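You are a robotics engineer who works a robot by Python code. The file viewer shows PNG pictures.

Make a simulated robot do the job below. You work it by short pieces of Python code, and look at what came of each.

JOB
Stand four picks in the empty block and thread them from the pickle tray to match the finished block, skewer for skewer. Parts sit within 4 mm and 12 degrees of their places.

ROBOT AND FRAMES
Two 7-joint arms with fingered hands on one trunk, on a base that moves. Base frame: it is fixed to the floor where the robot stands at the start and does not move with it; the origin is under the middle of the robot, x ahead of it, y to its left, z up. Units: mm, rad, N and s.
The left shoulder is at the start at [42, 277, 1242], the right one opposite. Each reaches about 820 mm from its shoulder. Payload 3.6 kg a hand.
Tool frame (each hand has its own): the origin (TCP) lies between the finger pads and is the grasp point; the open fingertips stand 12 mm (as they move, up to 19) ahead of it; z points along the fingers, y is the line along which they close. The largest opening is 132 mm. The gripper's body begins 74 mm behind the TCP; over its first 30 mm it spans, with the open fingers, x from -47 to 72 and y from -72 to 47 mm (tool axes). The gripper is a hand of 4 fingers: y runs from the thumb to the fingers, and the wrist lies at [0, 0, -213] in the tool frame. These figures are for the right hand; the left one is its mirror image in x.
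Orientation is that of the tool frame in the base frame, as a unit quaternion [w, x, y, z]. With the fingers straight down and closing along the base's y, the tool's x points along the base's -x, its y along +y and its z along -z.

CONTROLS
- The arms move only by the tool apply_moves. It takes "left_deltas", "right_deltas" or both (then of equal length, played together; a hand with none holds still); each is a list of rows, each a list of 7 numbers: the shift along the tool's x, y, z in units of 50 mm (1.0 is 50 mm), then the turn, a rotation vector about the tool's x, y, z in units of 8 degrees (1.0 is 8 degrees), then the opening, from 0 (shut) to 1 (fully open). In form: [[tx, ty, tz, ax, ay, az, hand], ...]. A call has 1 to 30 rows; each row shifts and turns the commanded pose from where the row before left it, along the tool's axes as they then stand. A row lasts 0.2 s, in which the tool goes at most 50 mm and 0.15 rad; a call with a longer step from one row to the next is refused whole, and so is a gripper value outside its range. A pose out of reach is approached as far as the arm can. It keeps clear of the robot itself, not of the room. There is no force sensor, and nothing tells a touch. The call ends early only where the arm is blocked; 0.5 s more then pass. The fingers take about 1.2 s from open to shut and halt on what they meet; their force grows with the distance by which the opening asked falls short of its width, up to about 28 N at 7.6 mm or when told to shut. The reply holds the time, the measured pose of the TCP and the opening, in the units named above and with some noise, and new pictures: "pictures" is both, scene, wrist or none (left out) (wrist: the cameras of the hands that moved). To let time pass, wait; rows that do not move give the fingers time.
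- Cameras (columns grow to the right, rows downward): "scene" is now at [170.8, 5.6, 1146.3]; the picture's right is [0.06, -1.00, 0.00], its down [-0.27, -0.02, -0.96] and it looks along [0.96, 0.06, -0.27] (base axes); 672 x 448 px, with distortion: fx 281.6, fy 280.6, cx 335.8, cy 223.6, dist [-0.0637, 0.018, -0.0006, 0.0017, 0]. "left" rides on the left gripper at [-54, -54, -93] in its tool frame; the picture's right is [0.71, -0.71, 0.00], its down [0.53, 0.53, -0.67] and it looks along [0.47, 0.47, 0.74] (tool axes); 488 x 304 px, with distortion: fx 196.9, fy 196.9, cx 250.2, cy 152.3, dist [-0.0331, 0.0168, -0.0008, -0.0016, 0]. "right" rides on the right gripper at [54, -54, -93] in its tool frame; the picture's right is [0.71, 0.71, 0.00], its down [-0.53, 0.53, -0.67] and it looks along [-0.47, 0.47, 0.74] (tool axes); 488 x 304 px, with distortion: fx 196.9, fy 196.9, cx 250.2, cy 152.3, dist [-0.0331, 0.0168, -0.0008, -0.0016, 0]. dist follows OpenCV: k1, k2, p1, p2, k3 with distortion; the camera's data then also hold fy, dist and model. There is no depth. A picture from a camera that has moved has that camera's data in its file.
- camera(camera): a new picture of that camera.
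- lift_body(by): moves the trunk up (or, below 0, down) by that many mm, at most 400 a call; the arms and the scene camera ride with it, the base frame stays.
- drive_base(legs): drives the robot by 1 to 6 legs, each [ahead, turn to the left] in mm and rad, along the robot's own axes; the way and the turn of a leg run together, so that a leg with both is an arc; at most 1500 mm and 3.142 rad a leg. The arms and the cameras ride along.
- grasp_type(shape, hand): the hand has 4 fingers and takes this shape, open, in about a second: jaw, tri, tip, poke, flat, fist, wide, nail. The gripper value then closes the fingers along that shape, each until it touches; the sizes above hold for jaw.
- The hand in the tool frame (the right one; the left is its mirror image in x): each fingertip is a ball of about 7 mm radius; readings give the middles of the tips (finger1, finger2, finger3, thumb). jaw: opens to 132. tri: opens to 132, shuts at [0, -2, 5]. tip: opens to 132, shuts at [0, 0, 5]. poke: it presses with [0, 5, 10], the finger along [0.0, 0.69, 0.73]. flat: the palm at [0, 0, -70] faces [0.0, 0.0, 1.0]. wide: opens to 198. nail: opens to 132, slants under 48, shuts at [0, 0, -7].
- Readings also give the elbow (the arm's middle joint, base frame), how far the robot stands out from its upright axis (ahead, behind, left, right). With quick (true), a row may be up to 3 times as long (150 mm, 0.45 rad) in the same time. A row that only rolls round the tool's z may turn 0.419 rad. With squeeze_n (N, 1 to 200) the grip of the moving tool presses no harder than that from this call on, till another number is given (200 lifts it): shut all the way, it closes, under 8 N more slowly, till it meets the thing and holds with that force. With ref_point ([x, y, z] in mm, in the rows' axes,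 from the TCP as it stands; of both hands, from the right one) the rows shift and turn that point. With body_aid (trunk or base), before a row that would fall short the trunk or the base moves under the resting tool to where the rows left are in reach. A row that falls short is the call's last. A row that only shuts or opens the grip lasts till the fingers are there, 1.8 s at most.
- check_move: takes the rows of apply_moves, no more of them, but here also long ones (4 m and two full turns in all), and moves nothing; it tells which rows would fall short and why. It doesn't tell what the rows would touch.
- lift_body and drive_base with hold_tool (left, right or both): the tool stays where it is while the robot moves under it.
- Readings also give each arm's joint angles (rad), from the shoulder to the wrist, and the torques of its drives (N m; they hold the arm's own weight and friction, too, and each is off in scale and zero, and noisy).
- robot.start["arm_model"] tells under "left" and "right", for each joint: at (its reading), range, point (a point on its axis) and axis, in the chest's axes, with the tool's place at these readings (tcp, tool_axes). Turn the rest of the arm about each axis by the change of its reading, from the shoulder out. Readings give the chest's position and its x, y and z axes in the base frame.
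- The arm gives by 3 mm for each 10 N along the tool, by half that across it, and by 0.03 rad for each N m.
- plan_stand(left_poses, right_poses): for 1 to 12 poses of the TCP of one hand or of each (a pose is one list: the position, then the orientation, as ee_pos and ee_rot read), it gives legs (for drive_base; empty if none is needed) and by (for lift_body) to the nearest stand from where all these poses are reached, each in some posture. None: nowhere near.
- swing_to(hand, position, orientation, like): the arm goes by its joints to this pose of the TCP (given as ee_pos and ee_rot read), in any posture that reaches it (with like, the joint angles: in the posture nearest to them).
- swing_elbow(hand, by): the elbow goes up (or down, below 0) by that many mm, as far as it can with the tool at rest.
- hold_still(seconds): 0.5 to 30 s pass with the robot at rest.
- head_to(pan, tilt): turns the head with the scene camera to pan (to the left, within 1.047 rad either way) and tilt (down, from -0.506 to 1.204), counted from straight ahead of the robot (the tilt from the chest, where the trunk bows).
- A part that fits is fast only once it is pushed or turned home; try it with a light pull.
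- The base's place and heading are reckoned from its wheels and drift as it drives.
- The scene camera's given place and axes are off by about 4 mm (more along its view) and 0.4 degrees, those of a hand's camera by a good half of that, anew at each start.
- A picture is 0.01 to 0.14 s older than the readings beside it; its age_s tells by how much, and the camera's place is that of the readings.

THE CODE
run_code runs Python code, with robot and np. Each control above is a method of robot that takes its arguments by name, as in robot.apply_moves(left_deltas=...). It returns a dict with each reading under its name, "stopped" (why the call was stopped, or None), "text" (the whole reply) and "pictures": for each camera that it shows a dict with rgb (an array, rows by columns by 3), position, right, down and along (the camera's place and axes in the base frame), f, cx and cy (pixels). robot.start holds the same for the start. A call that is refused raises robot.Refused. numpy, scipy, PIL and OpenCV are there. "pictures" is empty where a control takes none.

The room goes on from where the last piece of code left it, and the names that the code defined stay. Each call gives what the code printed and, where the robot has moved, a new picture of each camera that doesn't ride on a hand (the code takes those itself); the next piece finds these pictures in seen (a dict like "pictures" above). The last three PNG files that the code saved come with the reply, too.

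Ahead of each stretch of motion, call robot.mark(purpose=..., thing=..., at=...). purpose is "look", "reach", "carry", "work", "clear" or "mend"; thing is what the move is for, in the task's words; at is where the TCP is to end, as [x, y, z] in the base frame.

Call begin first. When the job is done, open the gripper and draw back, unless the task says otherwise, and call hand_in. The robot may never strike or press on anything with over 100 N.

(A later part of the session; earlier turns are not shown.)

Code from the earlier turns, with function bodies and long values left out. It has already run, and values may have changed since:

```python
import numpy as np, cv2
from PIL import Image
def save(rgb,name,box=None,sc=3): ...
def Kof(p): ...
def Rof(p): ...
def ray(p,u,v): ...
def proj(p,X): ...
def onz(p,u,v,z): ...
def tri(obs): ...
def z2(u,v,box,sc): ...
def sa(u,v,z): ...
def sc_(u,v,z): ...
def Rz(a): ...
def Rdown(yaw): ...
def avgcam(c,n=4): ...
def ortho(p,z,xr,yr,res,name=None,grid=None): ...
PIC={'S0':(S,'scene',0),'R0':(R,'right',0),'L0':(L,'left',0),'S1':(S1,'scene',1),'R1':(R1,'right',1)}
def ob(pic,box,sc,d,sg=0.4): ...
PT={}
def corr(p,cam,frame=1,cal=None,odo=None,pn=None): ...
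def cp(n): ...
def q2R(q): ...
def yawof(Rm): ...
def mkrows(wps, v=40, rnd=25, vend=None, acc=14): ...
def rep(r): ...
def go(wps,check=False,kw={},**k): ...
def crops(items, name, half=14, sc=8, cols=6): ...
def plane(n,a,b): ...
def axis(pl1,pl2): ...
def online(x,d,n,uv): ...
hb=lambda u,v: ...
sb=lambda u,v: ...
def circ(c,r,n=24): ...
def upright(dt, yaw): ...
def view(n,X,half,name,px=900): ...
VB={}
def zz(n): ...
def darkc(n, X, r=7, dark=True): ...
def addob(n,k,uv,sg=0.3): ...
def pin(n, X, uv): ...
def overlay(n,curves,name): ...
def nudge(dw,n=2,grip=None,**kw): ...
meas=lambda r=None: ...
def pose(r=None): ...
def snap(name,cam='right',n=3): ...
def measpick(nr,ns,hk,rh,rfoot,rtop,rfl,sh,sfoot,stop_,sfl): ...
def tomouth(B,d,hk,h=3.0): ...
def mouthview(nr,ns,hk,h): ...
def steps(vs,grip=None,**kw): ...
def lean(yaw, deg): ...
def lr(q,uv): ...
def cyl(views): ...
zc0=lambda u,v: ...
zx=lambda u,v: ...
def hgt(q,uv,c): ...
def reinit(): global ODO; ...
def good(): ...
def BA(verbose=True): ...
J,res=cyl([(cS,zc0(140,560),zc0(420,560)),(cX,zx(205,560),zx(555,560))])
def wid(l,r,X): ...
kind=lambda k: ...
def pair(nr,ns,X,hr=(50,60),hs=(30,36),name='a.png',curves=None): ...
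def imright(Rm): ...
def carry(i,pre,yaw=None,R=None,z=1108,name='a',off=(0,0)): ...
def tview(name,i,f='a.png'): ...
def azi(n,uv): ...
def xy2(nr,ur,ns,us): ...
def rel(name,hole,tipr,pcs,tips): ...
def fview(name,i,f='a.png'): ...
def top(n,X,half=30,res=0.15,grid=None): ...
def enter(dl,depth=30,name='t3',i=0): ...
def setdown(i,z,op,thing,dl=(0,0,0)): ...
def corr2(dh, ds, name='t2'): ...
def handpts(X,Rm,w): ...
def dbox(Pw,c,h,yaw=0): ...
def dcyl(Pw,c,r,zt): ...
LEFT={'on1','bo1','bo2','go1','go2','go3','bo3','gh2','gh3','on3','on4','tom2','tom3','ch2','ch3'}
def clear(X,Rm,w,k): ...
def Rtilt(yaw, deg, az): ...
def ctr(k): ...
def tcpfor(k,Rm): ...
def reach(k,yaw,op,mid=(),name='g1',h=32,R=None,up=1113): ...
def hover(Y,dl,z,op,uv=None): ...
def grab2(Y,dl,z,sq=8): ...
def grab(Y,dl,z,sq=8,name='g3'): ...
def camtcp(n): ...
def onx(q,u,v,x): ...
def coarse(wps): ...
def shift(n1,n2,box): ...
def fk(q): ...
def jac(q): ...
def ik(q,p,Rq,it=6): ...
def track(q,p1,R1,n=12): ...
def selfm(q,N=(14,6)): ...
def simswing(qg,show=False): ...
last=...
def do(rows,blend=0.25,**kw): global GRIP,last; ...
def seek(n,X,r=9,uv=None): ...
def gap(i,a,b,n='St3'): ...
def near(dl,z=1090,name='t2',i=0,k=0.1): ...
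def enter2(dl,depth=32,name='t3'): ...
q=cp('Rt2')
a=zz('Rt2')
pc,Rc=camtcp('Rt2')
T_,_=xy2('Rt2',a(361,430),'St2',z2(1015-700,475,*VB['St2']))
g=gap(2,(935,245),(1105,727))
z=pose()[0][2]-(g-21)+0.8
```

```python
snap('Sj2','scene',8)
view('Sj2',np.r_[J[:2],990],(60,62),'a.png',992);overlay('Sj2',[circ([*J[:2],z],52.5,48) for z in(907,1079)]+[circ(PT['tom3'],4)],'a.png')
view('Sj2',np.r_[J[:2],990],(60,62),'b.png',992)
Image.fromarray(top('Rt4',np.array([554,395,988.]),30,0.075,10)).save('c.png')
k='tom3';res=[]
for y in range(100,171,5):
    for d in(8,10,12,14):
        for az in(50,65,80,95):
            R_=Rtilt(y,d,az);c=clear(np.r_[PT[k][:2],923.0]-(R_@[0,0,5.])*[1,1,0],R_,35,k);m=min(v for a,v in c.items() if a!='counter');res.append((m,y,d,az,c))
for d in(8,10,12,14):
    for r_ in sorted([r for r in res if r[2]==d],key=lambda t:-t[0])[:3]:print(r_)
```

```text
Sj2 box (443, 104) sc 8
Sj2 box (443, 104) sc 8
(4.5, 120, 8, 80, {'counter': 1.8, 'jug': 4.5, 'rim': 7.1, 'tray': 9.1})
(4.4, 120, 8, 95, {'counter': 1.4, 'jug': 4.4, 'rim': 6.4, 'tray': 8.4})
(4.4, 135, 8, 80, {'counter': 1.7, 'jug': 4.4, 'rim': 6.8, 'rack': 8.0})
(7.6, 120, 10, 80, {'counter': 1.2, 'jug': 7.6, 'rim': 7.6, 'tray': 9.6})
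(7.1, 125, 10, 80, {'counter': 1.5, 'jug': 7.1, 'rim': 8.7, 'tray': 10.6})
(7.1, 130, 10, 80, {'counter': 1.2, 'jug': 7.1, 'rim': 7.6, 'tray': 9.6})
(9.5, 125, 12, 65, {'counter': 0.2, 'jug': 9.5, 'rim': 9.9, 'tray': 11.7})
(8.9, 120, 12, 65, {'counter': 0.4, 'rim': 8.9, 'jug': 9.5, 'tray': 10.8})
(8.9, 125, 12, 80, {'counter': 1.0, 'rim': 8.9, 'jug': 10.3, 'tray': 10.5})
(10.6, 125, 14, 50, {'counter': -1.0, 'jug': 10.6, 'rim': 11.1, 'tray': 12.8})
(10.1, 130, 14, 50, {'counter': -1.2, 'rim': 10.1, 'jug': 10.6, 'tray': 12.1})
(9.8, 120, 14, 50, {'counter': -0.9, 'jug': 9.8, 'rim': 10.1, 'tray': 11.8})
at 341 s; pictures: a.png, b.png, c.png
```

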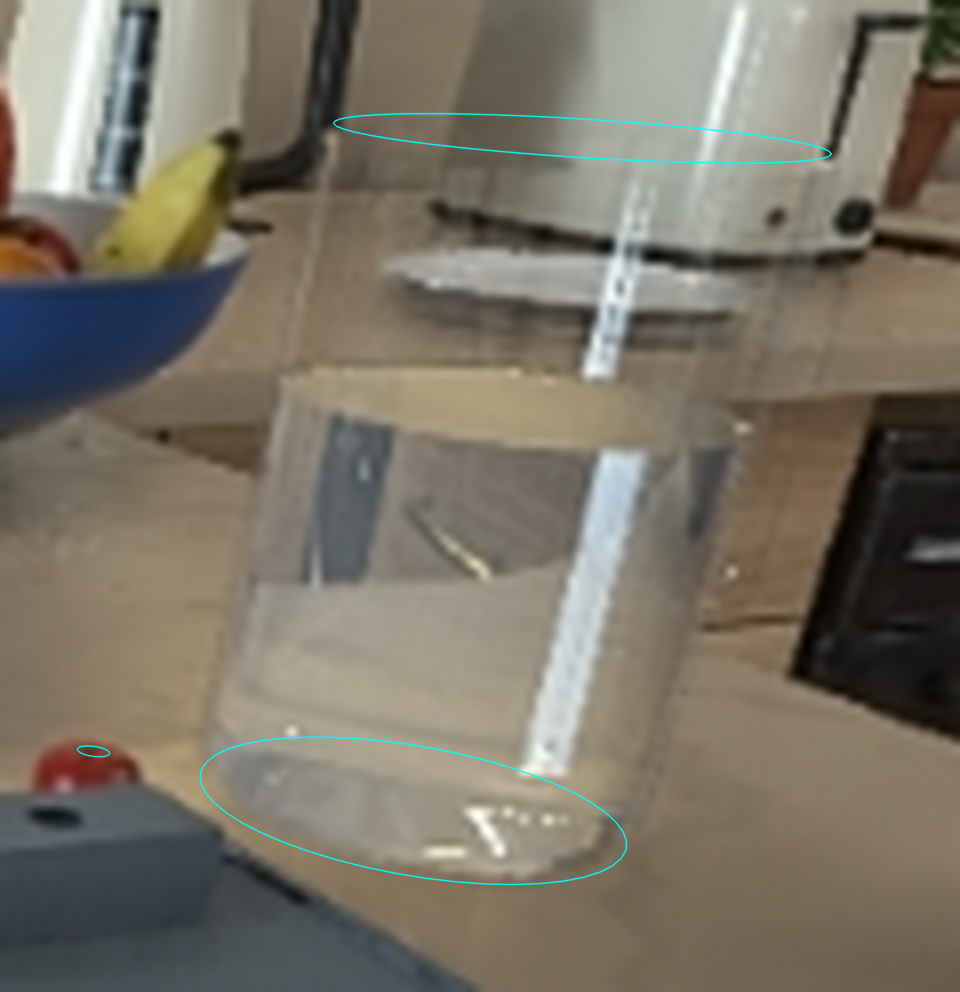

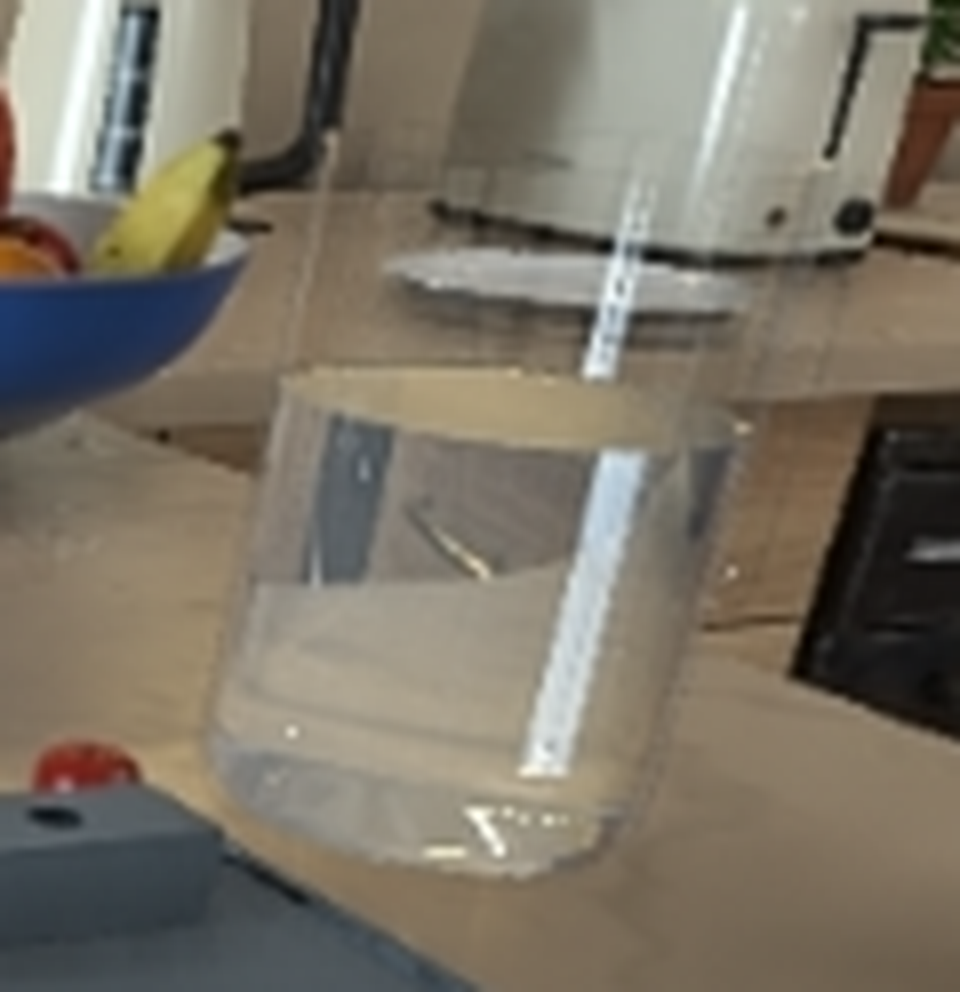

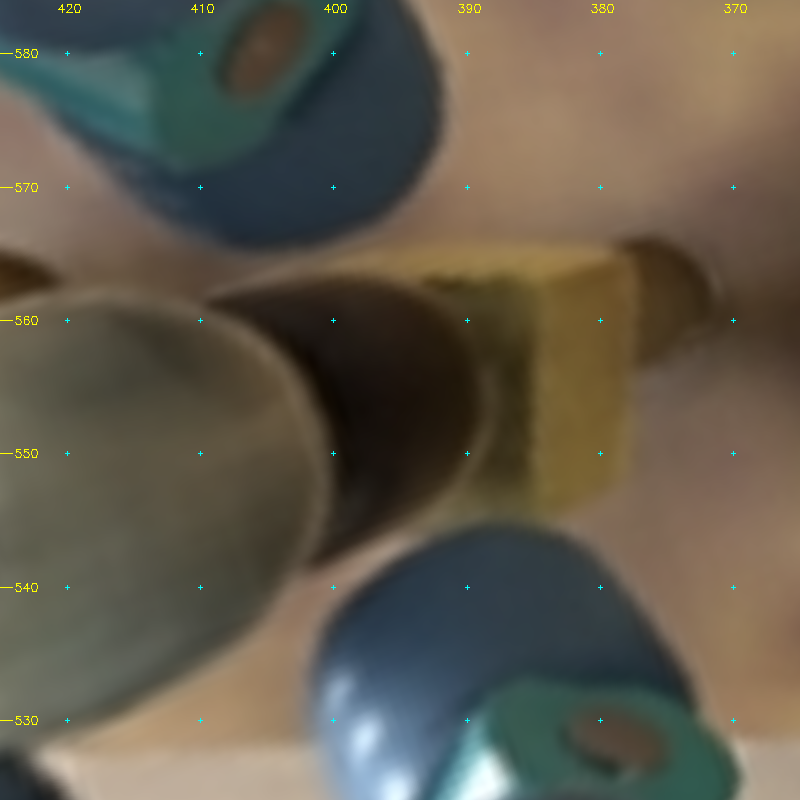

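```python
X=PT['tom3'];Rg=Rtilt(125,10,80);p0,_=pose();robot.mark(purpose='reach',thing='cherry tomato',at=[float(X[0]),float(X[1]),923.3])
tg=np.r_[X[:2]-(Rg@[0,0,5.])[:2]+[0.8,4.5],958]
wp=[((p0[0],p0[1],1088),None,None,24),((p0[0],p0[1],1113),None,None,16),((630,300,1112),78,None,40),((722,-20,1012),Rg,35,40),(tg+[1,6,16],Rg,35,28),(tg,Rg,35,12)]
rows=mkrows(wp,rnd=24);c=robot.check_move(right_deltas=rows[:30]);print(len(rows),c['text'][:200],clear(tg,Rg,35,'tom3'))
if 'every row is in reach' in c['text']:
    do(rows);snap('Rg1');snap('Sg1','scene',6);print(last['right_fingertips'])
    pm,Rm=camtcp('Rg1');pair('Rg1','Sg1',X,curves=[circ([*(pm+Rm@[0.4,0.4,5])[:2],X[2]],3.7)])
    Y,dl=seek('Rg1',X);print(Y,dl,pm)
    save(PIC['Rg1'][0]['rgb'],'b.png',(0,0,488,304),3);VB['Rg1x']=VB['Rg1'];VB['Rg1']=((0,0),3);overlay('Rg1',[circ([*J[:2],z],52.5,60) for z in(907,)],'b.png');VB['Rg1']=VB['Rg1x']
```

```text
23 every row is in reach
right fingertips at the last pose, as now bent (base frame): [[750.0, -138.0, 957.0], [718.0, -132.0, 957.0], [723.0, -101.0, 950.0], [755.0, -106.0, 951.0]] {'jug': 11.7, 'rack': 26.3, 'rim': 35.5, 'counter': 36.5}
t 345.9 pos [ 735.  -120.2  958.6] yaw 125.2 tilt [ -2.03 -10.02] open 35.2 stop None q [1.19, 1.628, -1.595, 1.497, -1.445, 1.257, 0.037] chest [95.4, 213.9, 1224.0]
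   off [-3.26 -2.42  0.6 ] [-0.24  0.25 -0.31]
[[23.6, 0.0, 4.9], [0.1, 23.3, 4.8], [-24.1, 0.2, 4.5], [0.2, -24.4, 4.2]]
Rg1 box (195, 52) sc 7
Sg1 box (424, 162) sc 11
[ 736.73 -125.33  924.99] [ 0.86 -4.05 -0.  ] [ 736.14 -119.83  959.94]
at 346 s; pictures: scene, a.png, b.png
```

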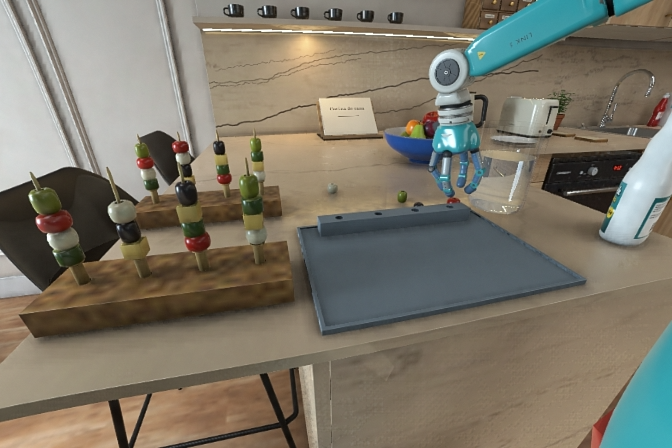

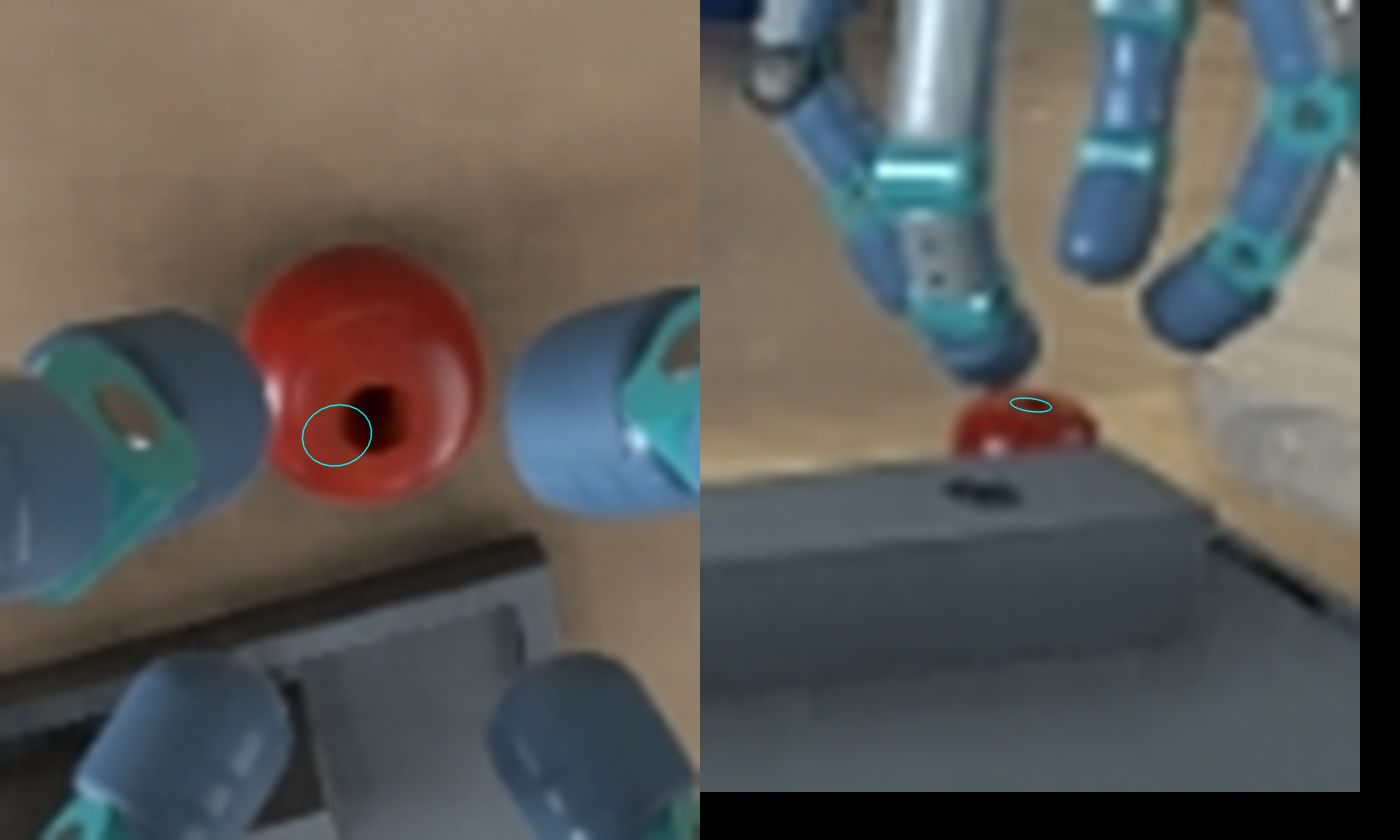

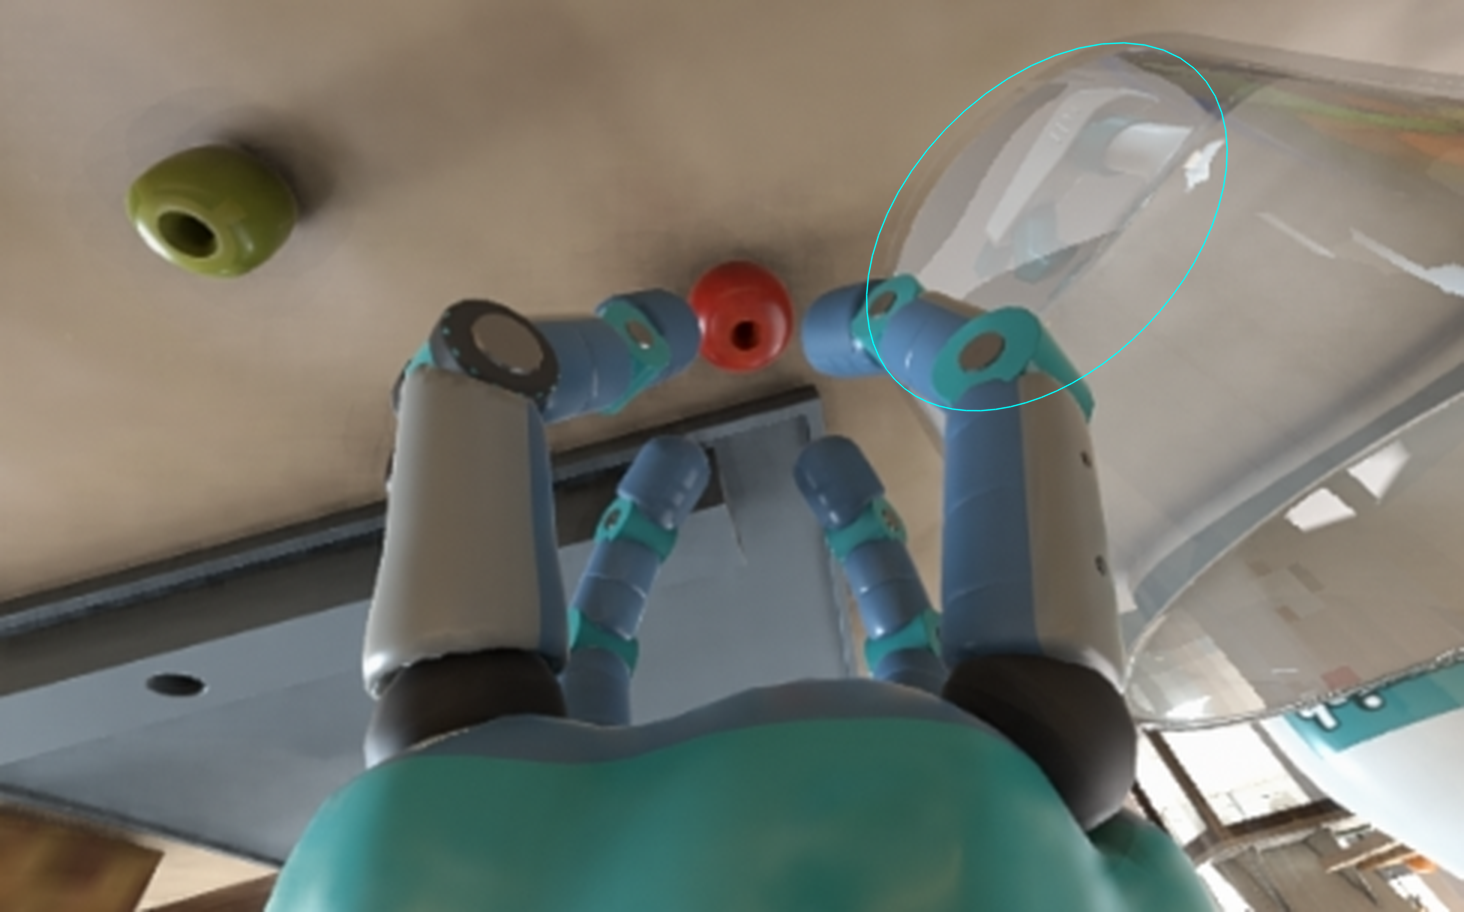

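```python
p0,_=pose();t=p0+dl+[0,0.3,0];t[2]=922.8
do(mkrows([([t[0],t[1],p0[2]-12],None,None),(t,None,None)],v=8,acc=4));snap('Rg2',n=2)
do([[0,0,0,0,0,0,0.0]],squeeze_n=8);print(last['right_fingertips'])
snap('Rg3');snap('Sg3','scene',6);pm,Rm=camtcp('Rg3');print(pm);pair('Rg2','Rg3',Y,hs=(50,60),curves=[circ([*(pm+Rm@[0.4,0.4,5])[:2],Y[2]],3.7)])
print('jug',shift('Sj2','Sg3',(490,165,530,215)),'bottle',shift('Sj2','Sg3',(590,170,640,250)))
```

```text
t 347.5 pos [ 737.8 -120.9  925.3] yaw 125.3 tilt [-1.86 -9.97] open 35.7 stop None q [1.171, 1.578, -1.662, 1.452, -1.435, 1.168, 0.031] chest [96.8, 213.3, 1222.2]
   off [-0.51  1.23  2.5 ] [-0.12  0.05 -0.07]
t 348.2 pos [ 737.8 -120.6  925.3] yaw 125.2 tilt [-1.45 -9.67] open 19.8 stop None q [1.169, 1.58, -1.662, 1.456, -1.435, 1.162, 0.031] chest [96.8, 213.7, 1222.2]
   off [-0.38  1.22  1.88] [ 0.21 -0.39 -0.12]
[[19.0, -0.3, 5.9], [0.2, 18.9, 5.6], [-18.7, -0.5, 6.3], [-0.2, -18.2, 6.0]]
[ 738.91 -119.47  926.01]
Rg2 box (205, 83) sc 7
Rg3 box (209, 83) sc 7
jug [ 0.61 -0.22] bottle [-0.4   0.63]
at 348 s; pictures: scene, a.png
```

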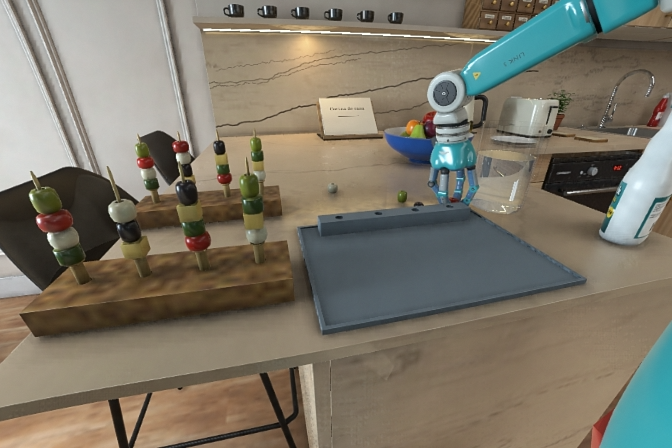

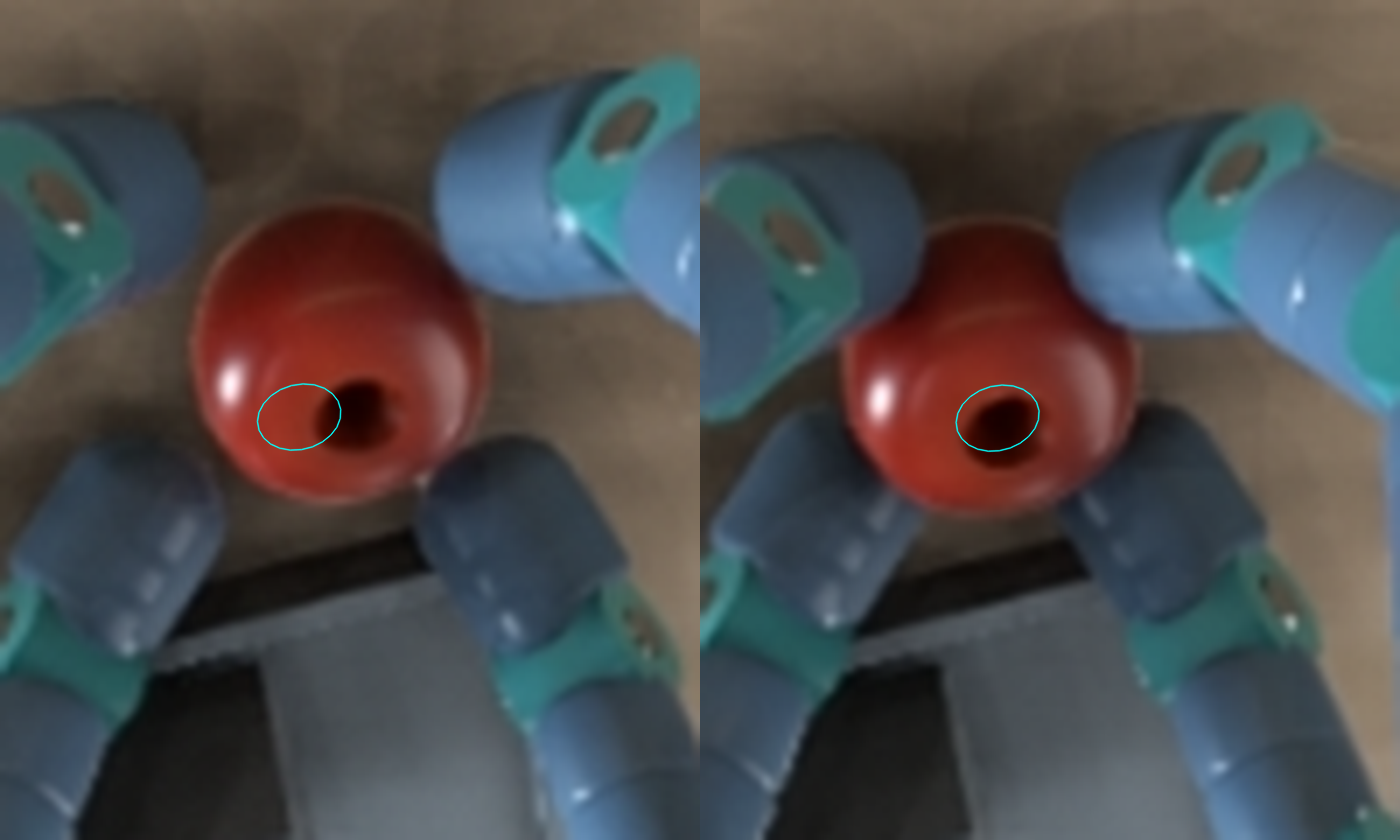

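```python
snap('Sg3','scene',8);snap('Rg3')
ims=[]
for n in('Sj2','Sg3'):
    save(PIC[n][0]['rgb'],'a.png',(440,120,540,225),7);ims.append(np.array(Image.open('a.png')))
Image.fromarray(np.hstack(ims)).save('a.png')
for nm,b in(('jug low',(486,185,526,215)),('jug mid',(490,145,535,180)),('toaster',(505,95,560,125)),('tray',(520,250,590,300))):print(nm,shift('Sj2','Sg3',b))
save(PIC['Rg3'][0]['rgb'],'b.png',(0,0,488,304),3);VB['Rg3']=((0,0),3);overlay('Rg3',[circ([*J[:2],907],52.5,60)],'b.png');print(camtcp('Rg3')[0],last['right_joint torques'])
```

```text
jug low [ 0.5 -0.1]
jug mid [ 0.49 -0.49]
toaster [-0.22  0.26]
tray [-7.95 -4.29]
[ 738.91 -119.47  926.01] [8.16, 7.53, 3.75, -1.42, -0.02, 0.53, -0.13]
at 348 s; pictures: a.png, b.png
```

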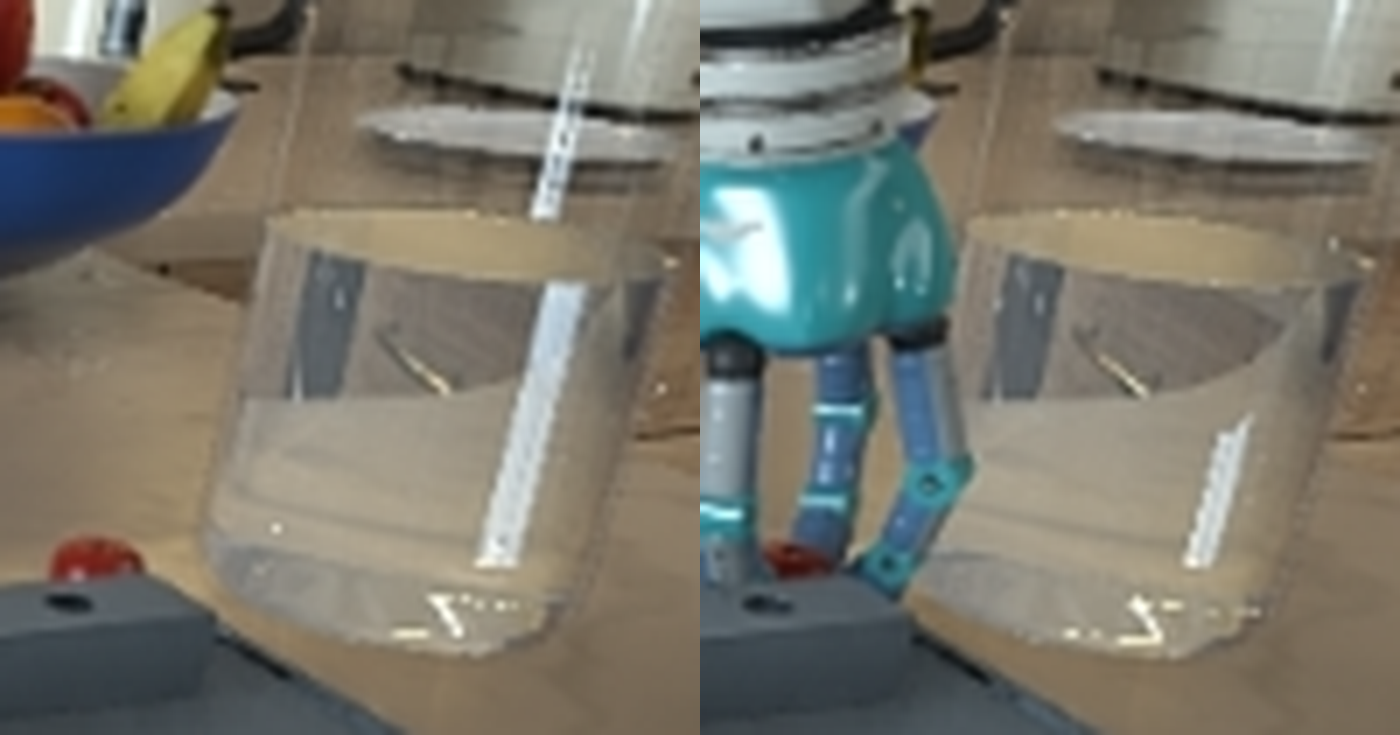

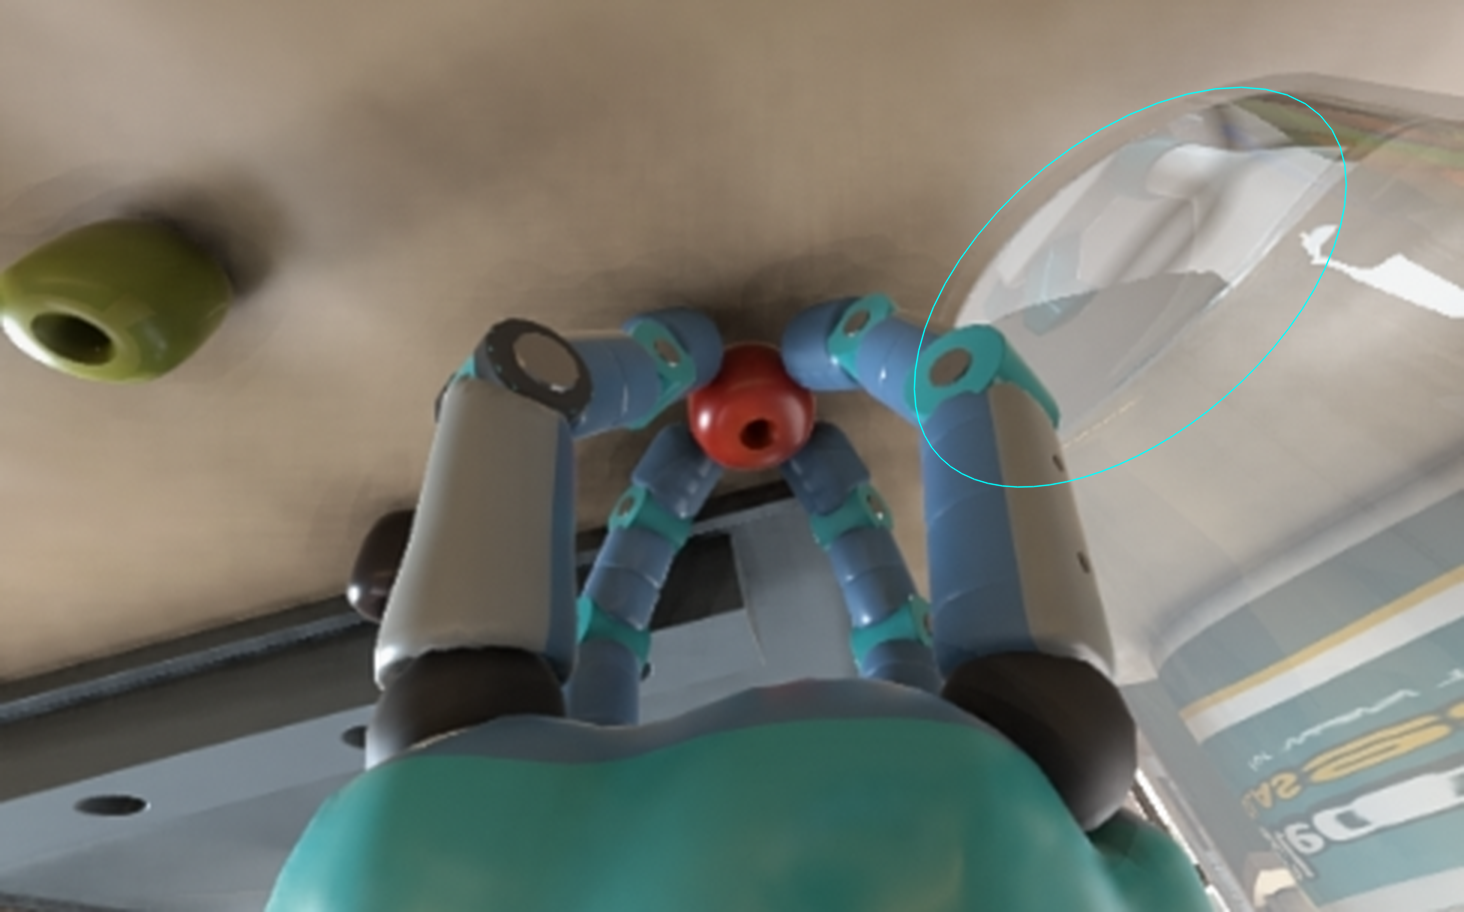

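```python
LEFT.discard('tom3');p0,R_=pose();Rp=Rz(-62)@R_
robot.mark(purpose='carry',thing='cherry tomato',at=[554.,395.,1051.])
ok=carry(2,[(p0+[1,7,42],None,None,11),((725,-30,1015),None,None,32),((680,130,1085),Rz(-30)@R_,None,40),((620,285,1124),Rp,None,40)],R=Rp,name='t1',z=1111,off=(0.5,-0.5))
if ok:tview('t1',2)
```

```text
t 353.1 pos [ 557.1  394.9 1110.3] yaw 63.3 tilt [-9.63 -3.07] open 22.9 stop None q [1.791, 0.597, -1.492, 1.239, -1.091, 1.58, 1.997] chest [96.8, 214.8, 1223.0]
   off [ 1.02 -0.23 -0.7 ] [ 0.01  0.14 -0.06]
[[15.6, -0.2, 4.2], [0.0, 16.7, 5.1], [-17.3, -0.2, 5.0], [-0.1, -17.2, 3.8]]
Rt1 box (209, 73) sc 10
St1 box (66, 95) sc 10
at 353 s; pictures: scene, a.png
```

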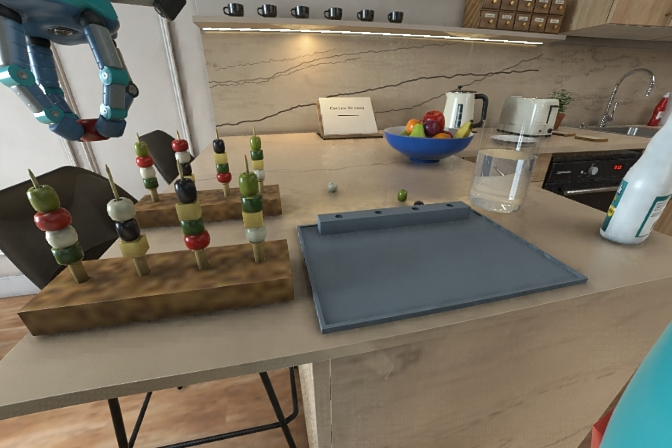

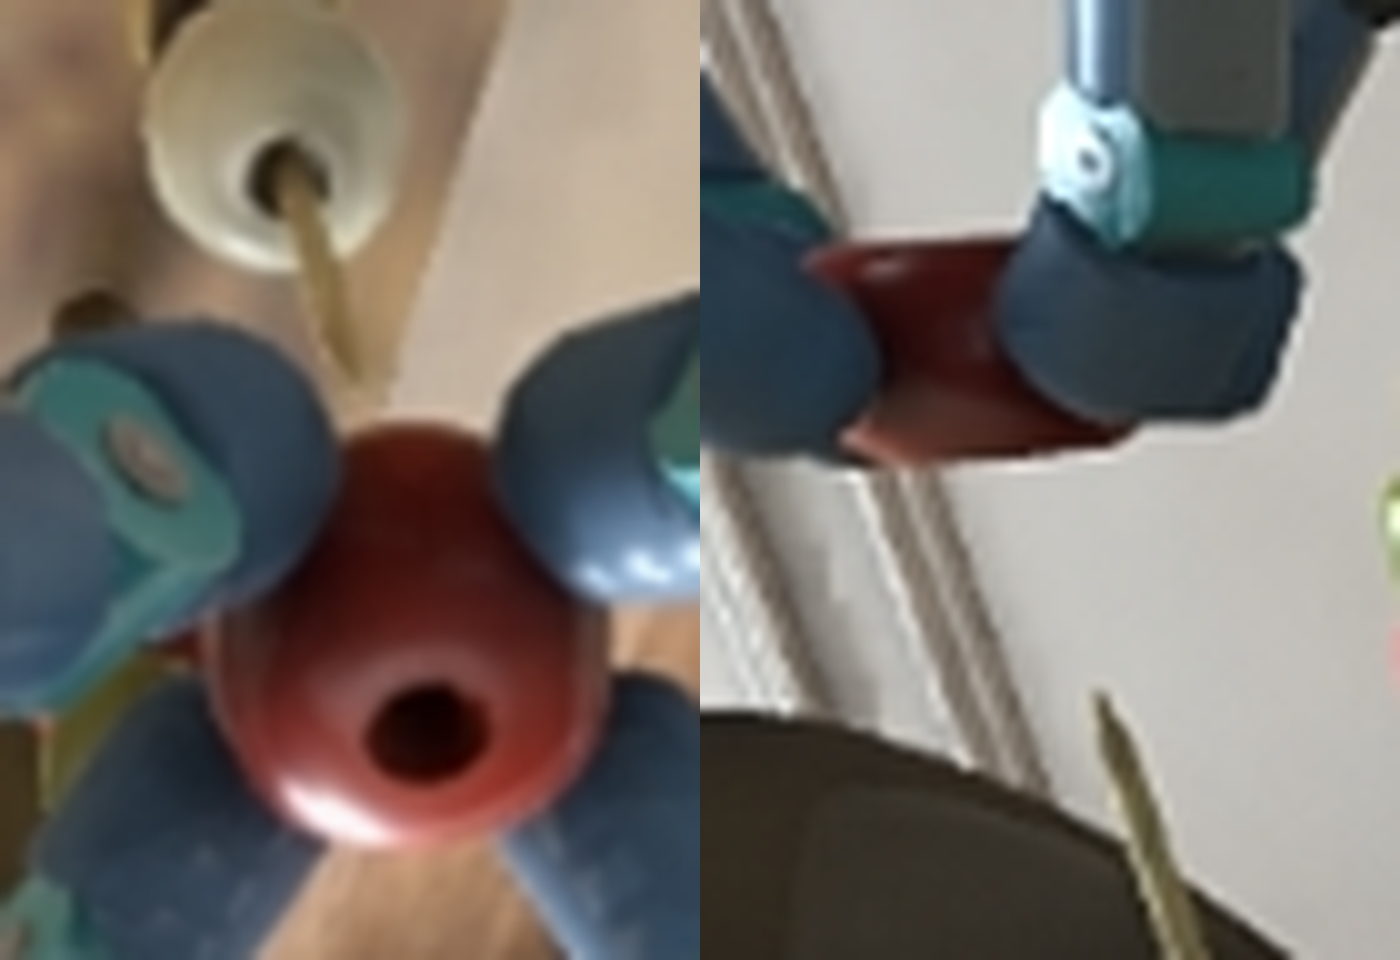

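```python
dl=rel('t1',(427,734),(355,382),(990,433),(1100,692));print(camtcp('Rt1')[0])
near(dl,1092.5)
```

```text
piece [555.03 397.61] z(hand top, scene mid) [1111.51 1093.9 ] tip [554.07 395.36] [1072.24 1069.49] piece-tcp(tool) [-1.33  3.22 -0.98] shift [-0.96 -2.25]
[ 556.81  396.33 1111.18]
t 354.2 pos [ 555.6  391.1 1093. ] yaw 63.2 tilt [-9.59 -2.91] open 22.9 stop None q [1.765, 0.604, -1.503, 1.274, -1.11, 1.543, 2.007] chest [96.7, 215.0, 1223.0]
   off [ 0.15 -1.71  0.5 ] [ 0.16  0.05 -0.12]
Rt2 box (209, 74) sc 10
St2 box (76, 113) sc 10
at 354 s; pictures: scene, a.png
```

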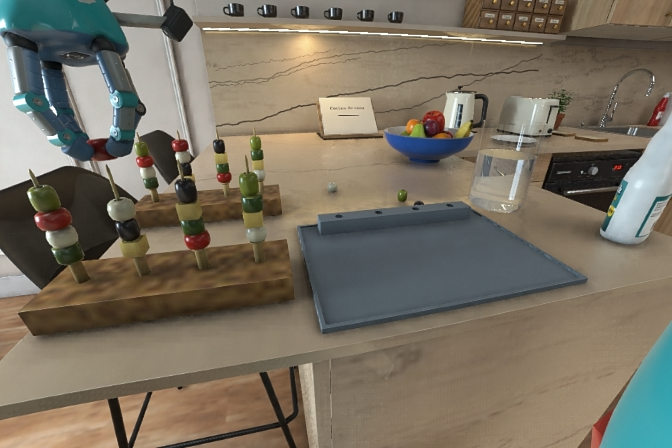

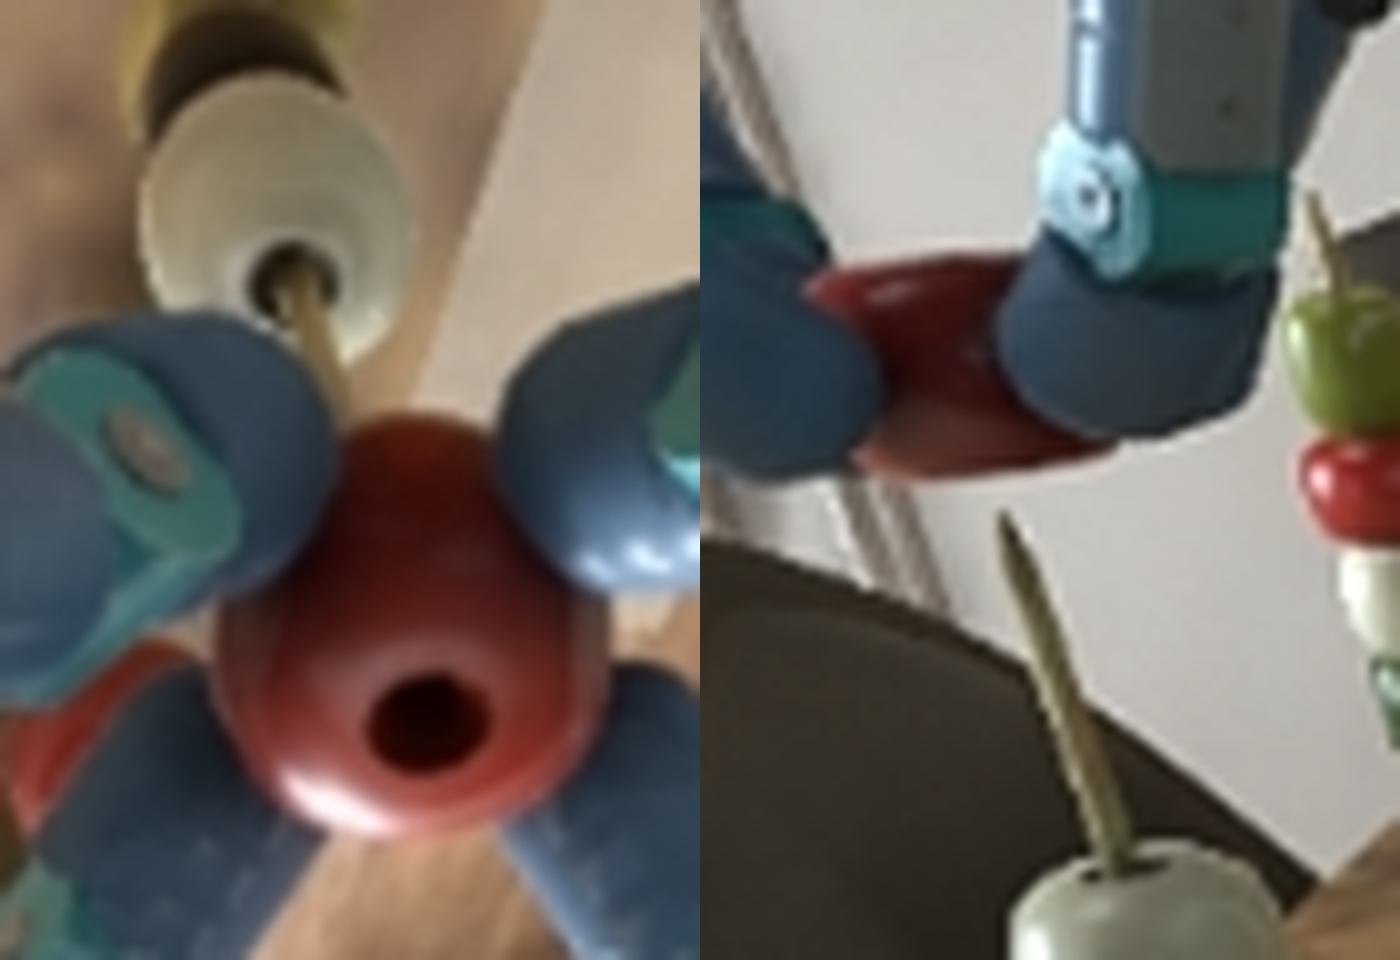

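```python
q=cp('Rt2');a=zz('Rt2');pc,Rc=camtcp('Rt2');print(pc)
T_,_=xy2('Rt2',a(297,287),'St2',z2(1003-700,510,*VB['St2']));print('pick',T_,_)
C_,zc=xy2('Rt2',a(409,625),'St2',z2(985-700,450,*VB['St2']));print('tomato centre',C_,zc)
H_,zh=xy2('Rt2',a(428,723),'St2',z2(985-700,450,*VB['St2']));print('top hole',H_,zh)
view('Rt2',np.r_[T_,1075],(35,48),'a.png',960);overlay('Rt2',[np.array([[*T_,z] for z in(1032,1069,1100)]),circ([*T_,zh[0]],4),circ([*T_,zh[0]-9.7],13.7)],'a.png')
```

```text
[ 555.58  392.22 1093.6 ]
pick [553.64 395.08] [1034.13 1069.7 ]
tomato centre [552.63 394.3 ] [1082.44 1075.69]
top hole [553.11 394.55] [1092.42 1075.6 ]
Rt2 box (211, 82) sc 10
at 354 s; pictures: a.png
```

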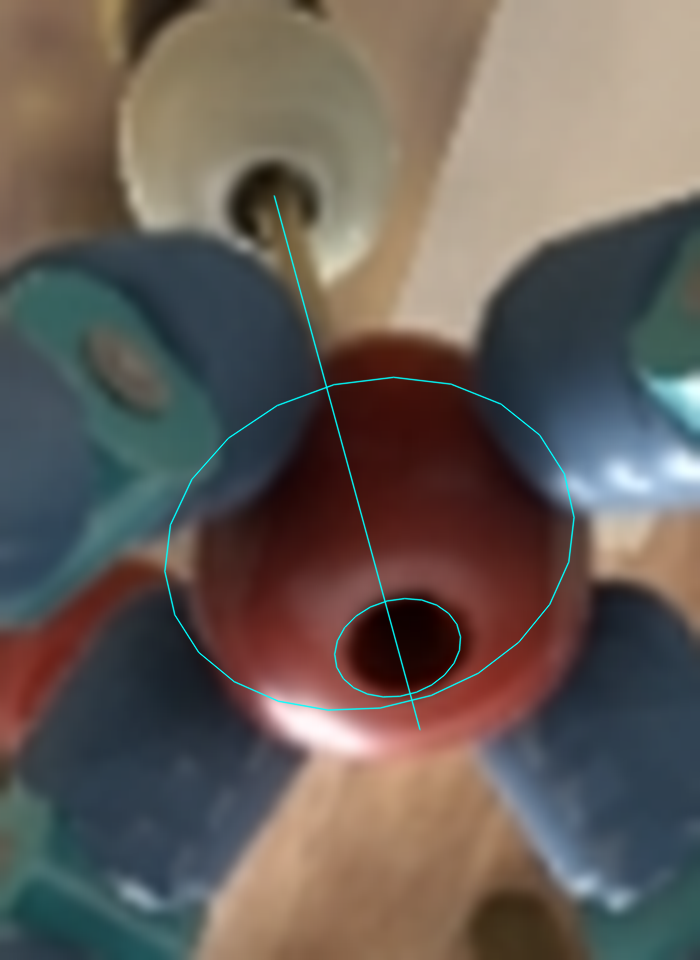

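```python
enter2([0.7,0.6,0],30)
```

```text
t 356.1 pos [ 555.4  392.4 1062.1] yaw 63.3 tilt [-9.63 -3.07] open 23.0 stop None q [1.719, 0.588, -1.525, 1.281, -1.141, 1.494, 2.007] chest [96.7, 214.9, 1223.0]
   off [-0.79 -0.58 -0.53] [-0.03  0.09 -0.02]
Rt3 box (210, 76) sc 10
St3 box (84, 144) sc 10
at 356 s; pictures: scene, a.png
```

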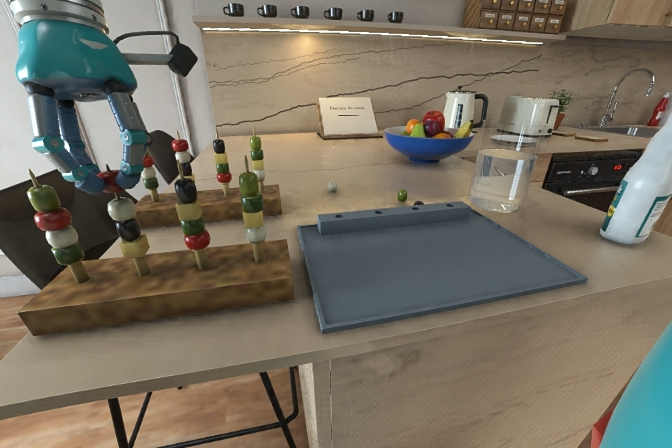

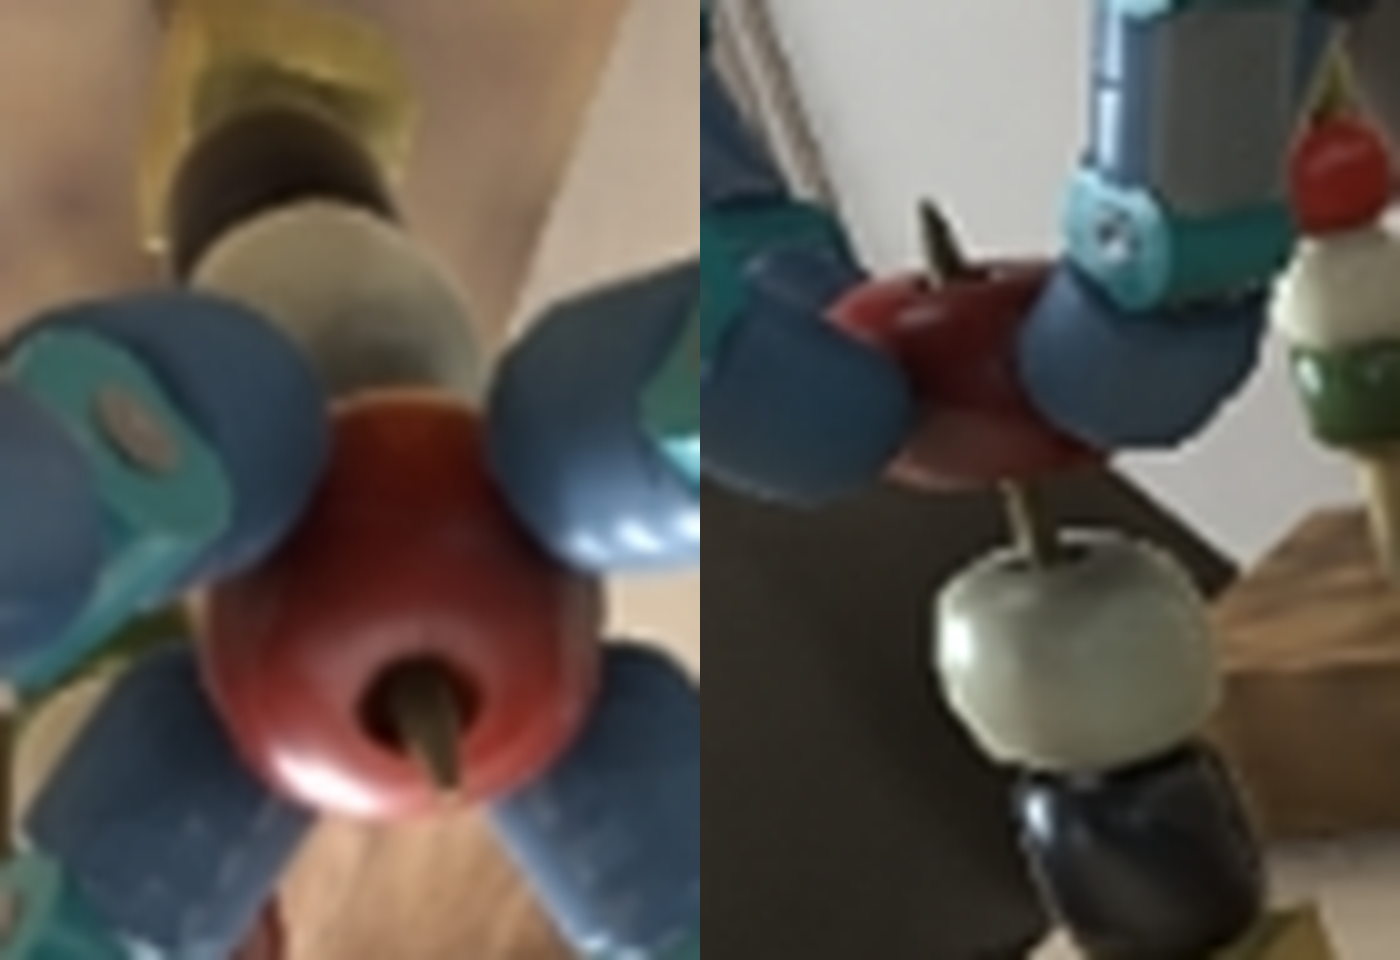

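```python
g=gap(2,(955,277),(1047,558));z=pose()[0][2]-(g-19.3)+0.7;print(z)
setdown(2,float(np.clip(z,1051,1055)),35,'cherry tomato')
```

```text
piece top 1062.100000000023 stack top 1032.7000000000166 tcp 1062.49375
1053.0937499999936
t 357.0 pos [ 554.4  393.2 1052.8] yaw 63.2 tilt [-9.59 -2.91] open 23.0 stop None q [1.707, 0.583, -1.531, 1.288, -1.152, 1.477, 2.011] chest [96.7, 214.9, 1223.0]
   off [-1.59  0.36 -0.29] [ 0.13  0.02 -0.08]
t 358.2 pos [ 554.5  393.  1053. ] yaw 63.2 tilt [-9.59 -2.91] open 35.4 stop None q [1.707, 0.583, -1.531, 1.288, -1.15, 1.477, 2.011] chest [96.7, 215.0, 1223.0]
   off [-1.09  0.07 -0.02] [ 0.1   0.01 -0.06]
Rt4 box (184, 33) sc 6
St4 box (66, 135) sc 6
at 358 s; pictures: scene, a.png
```

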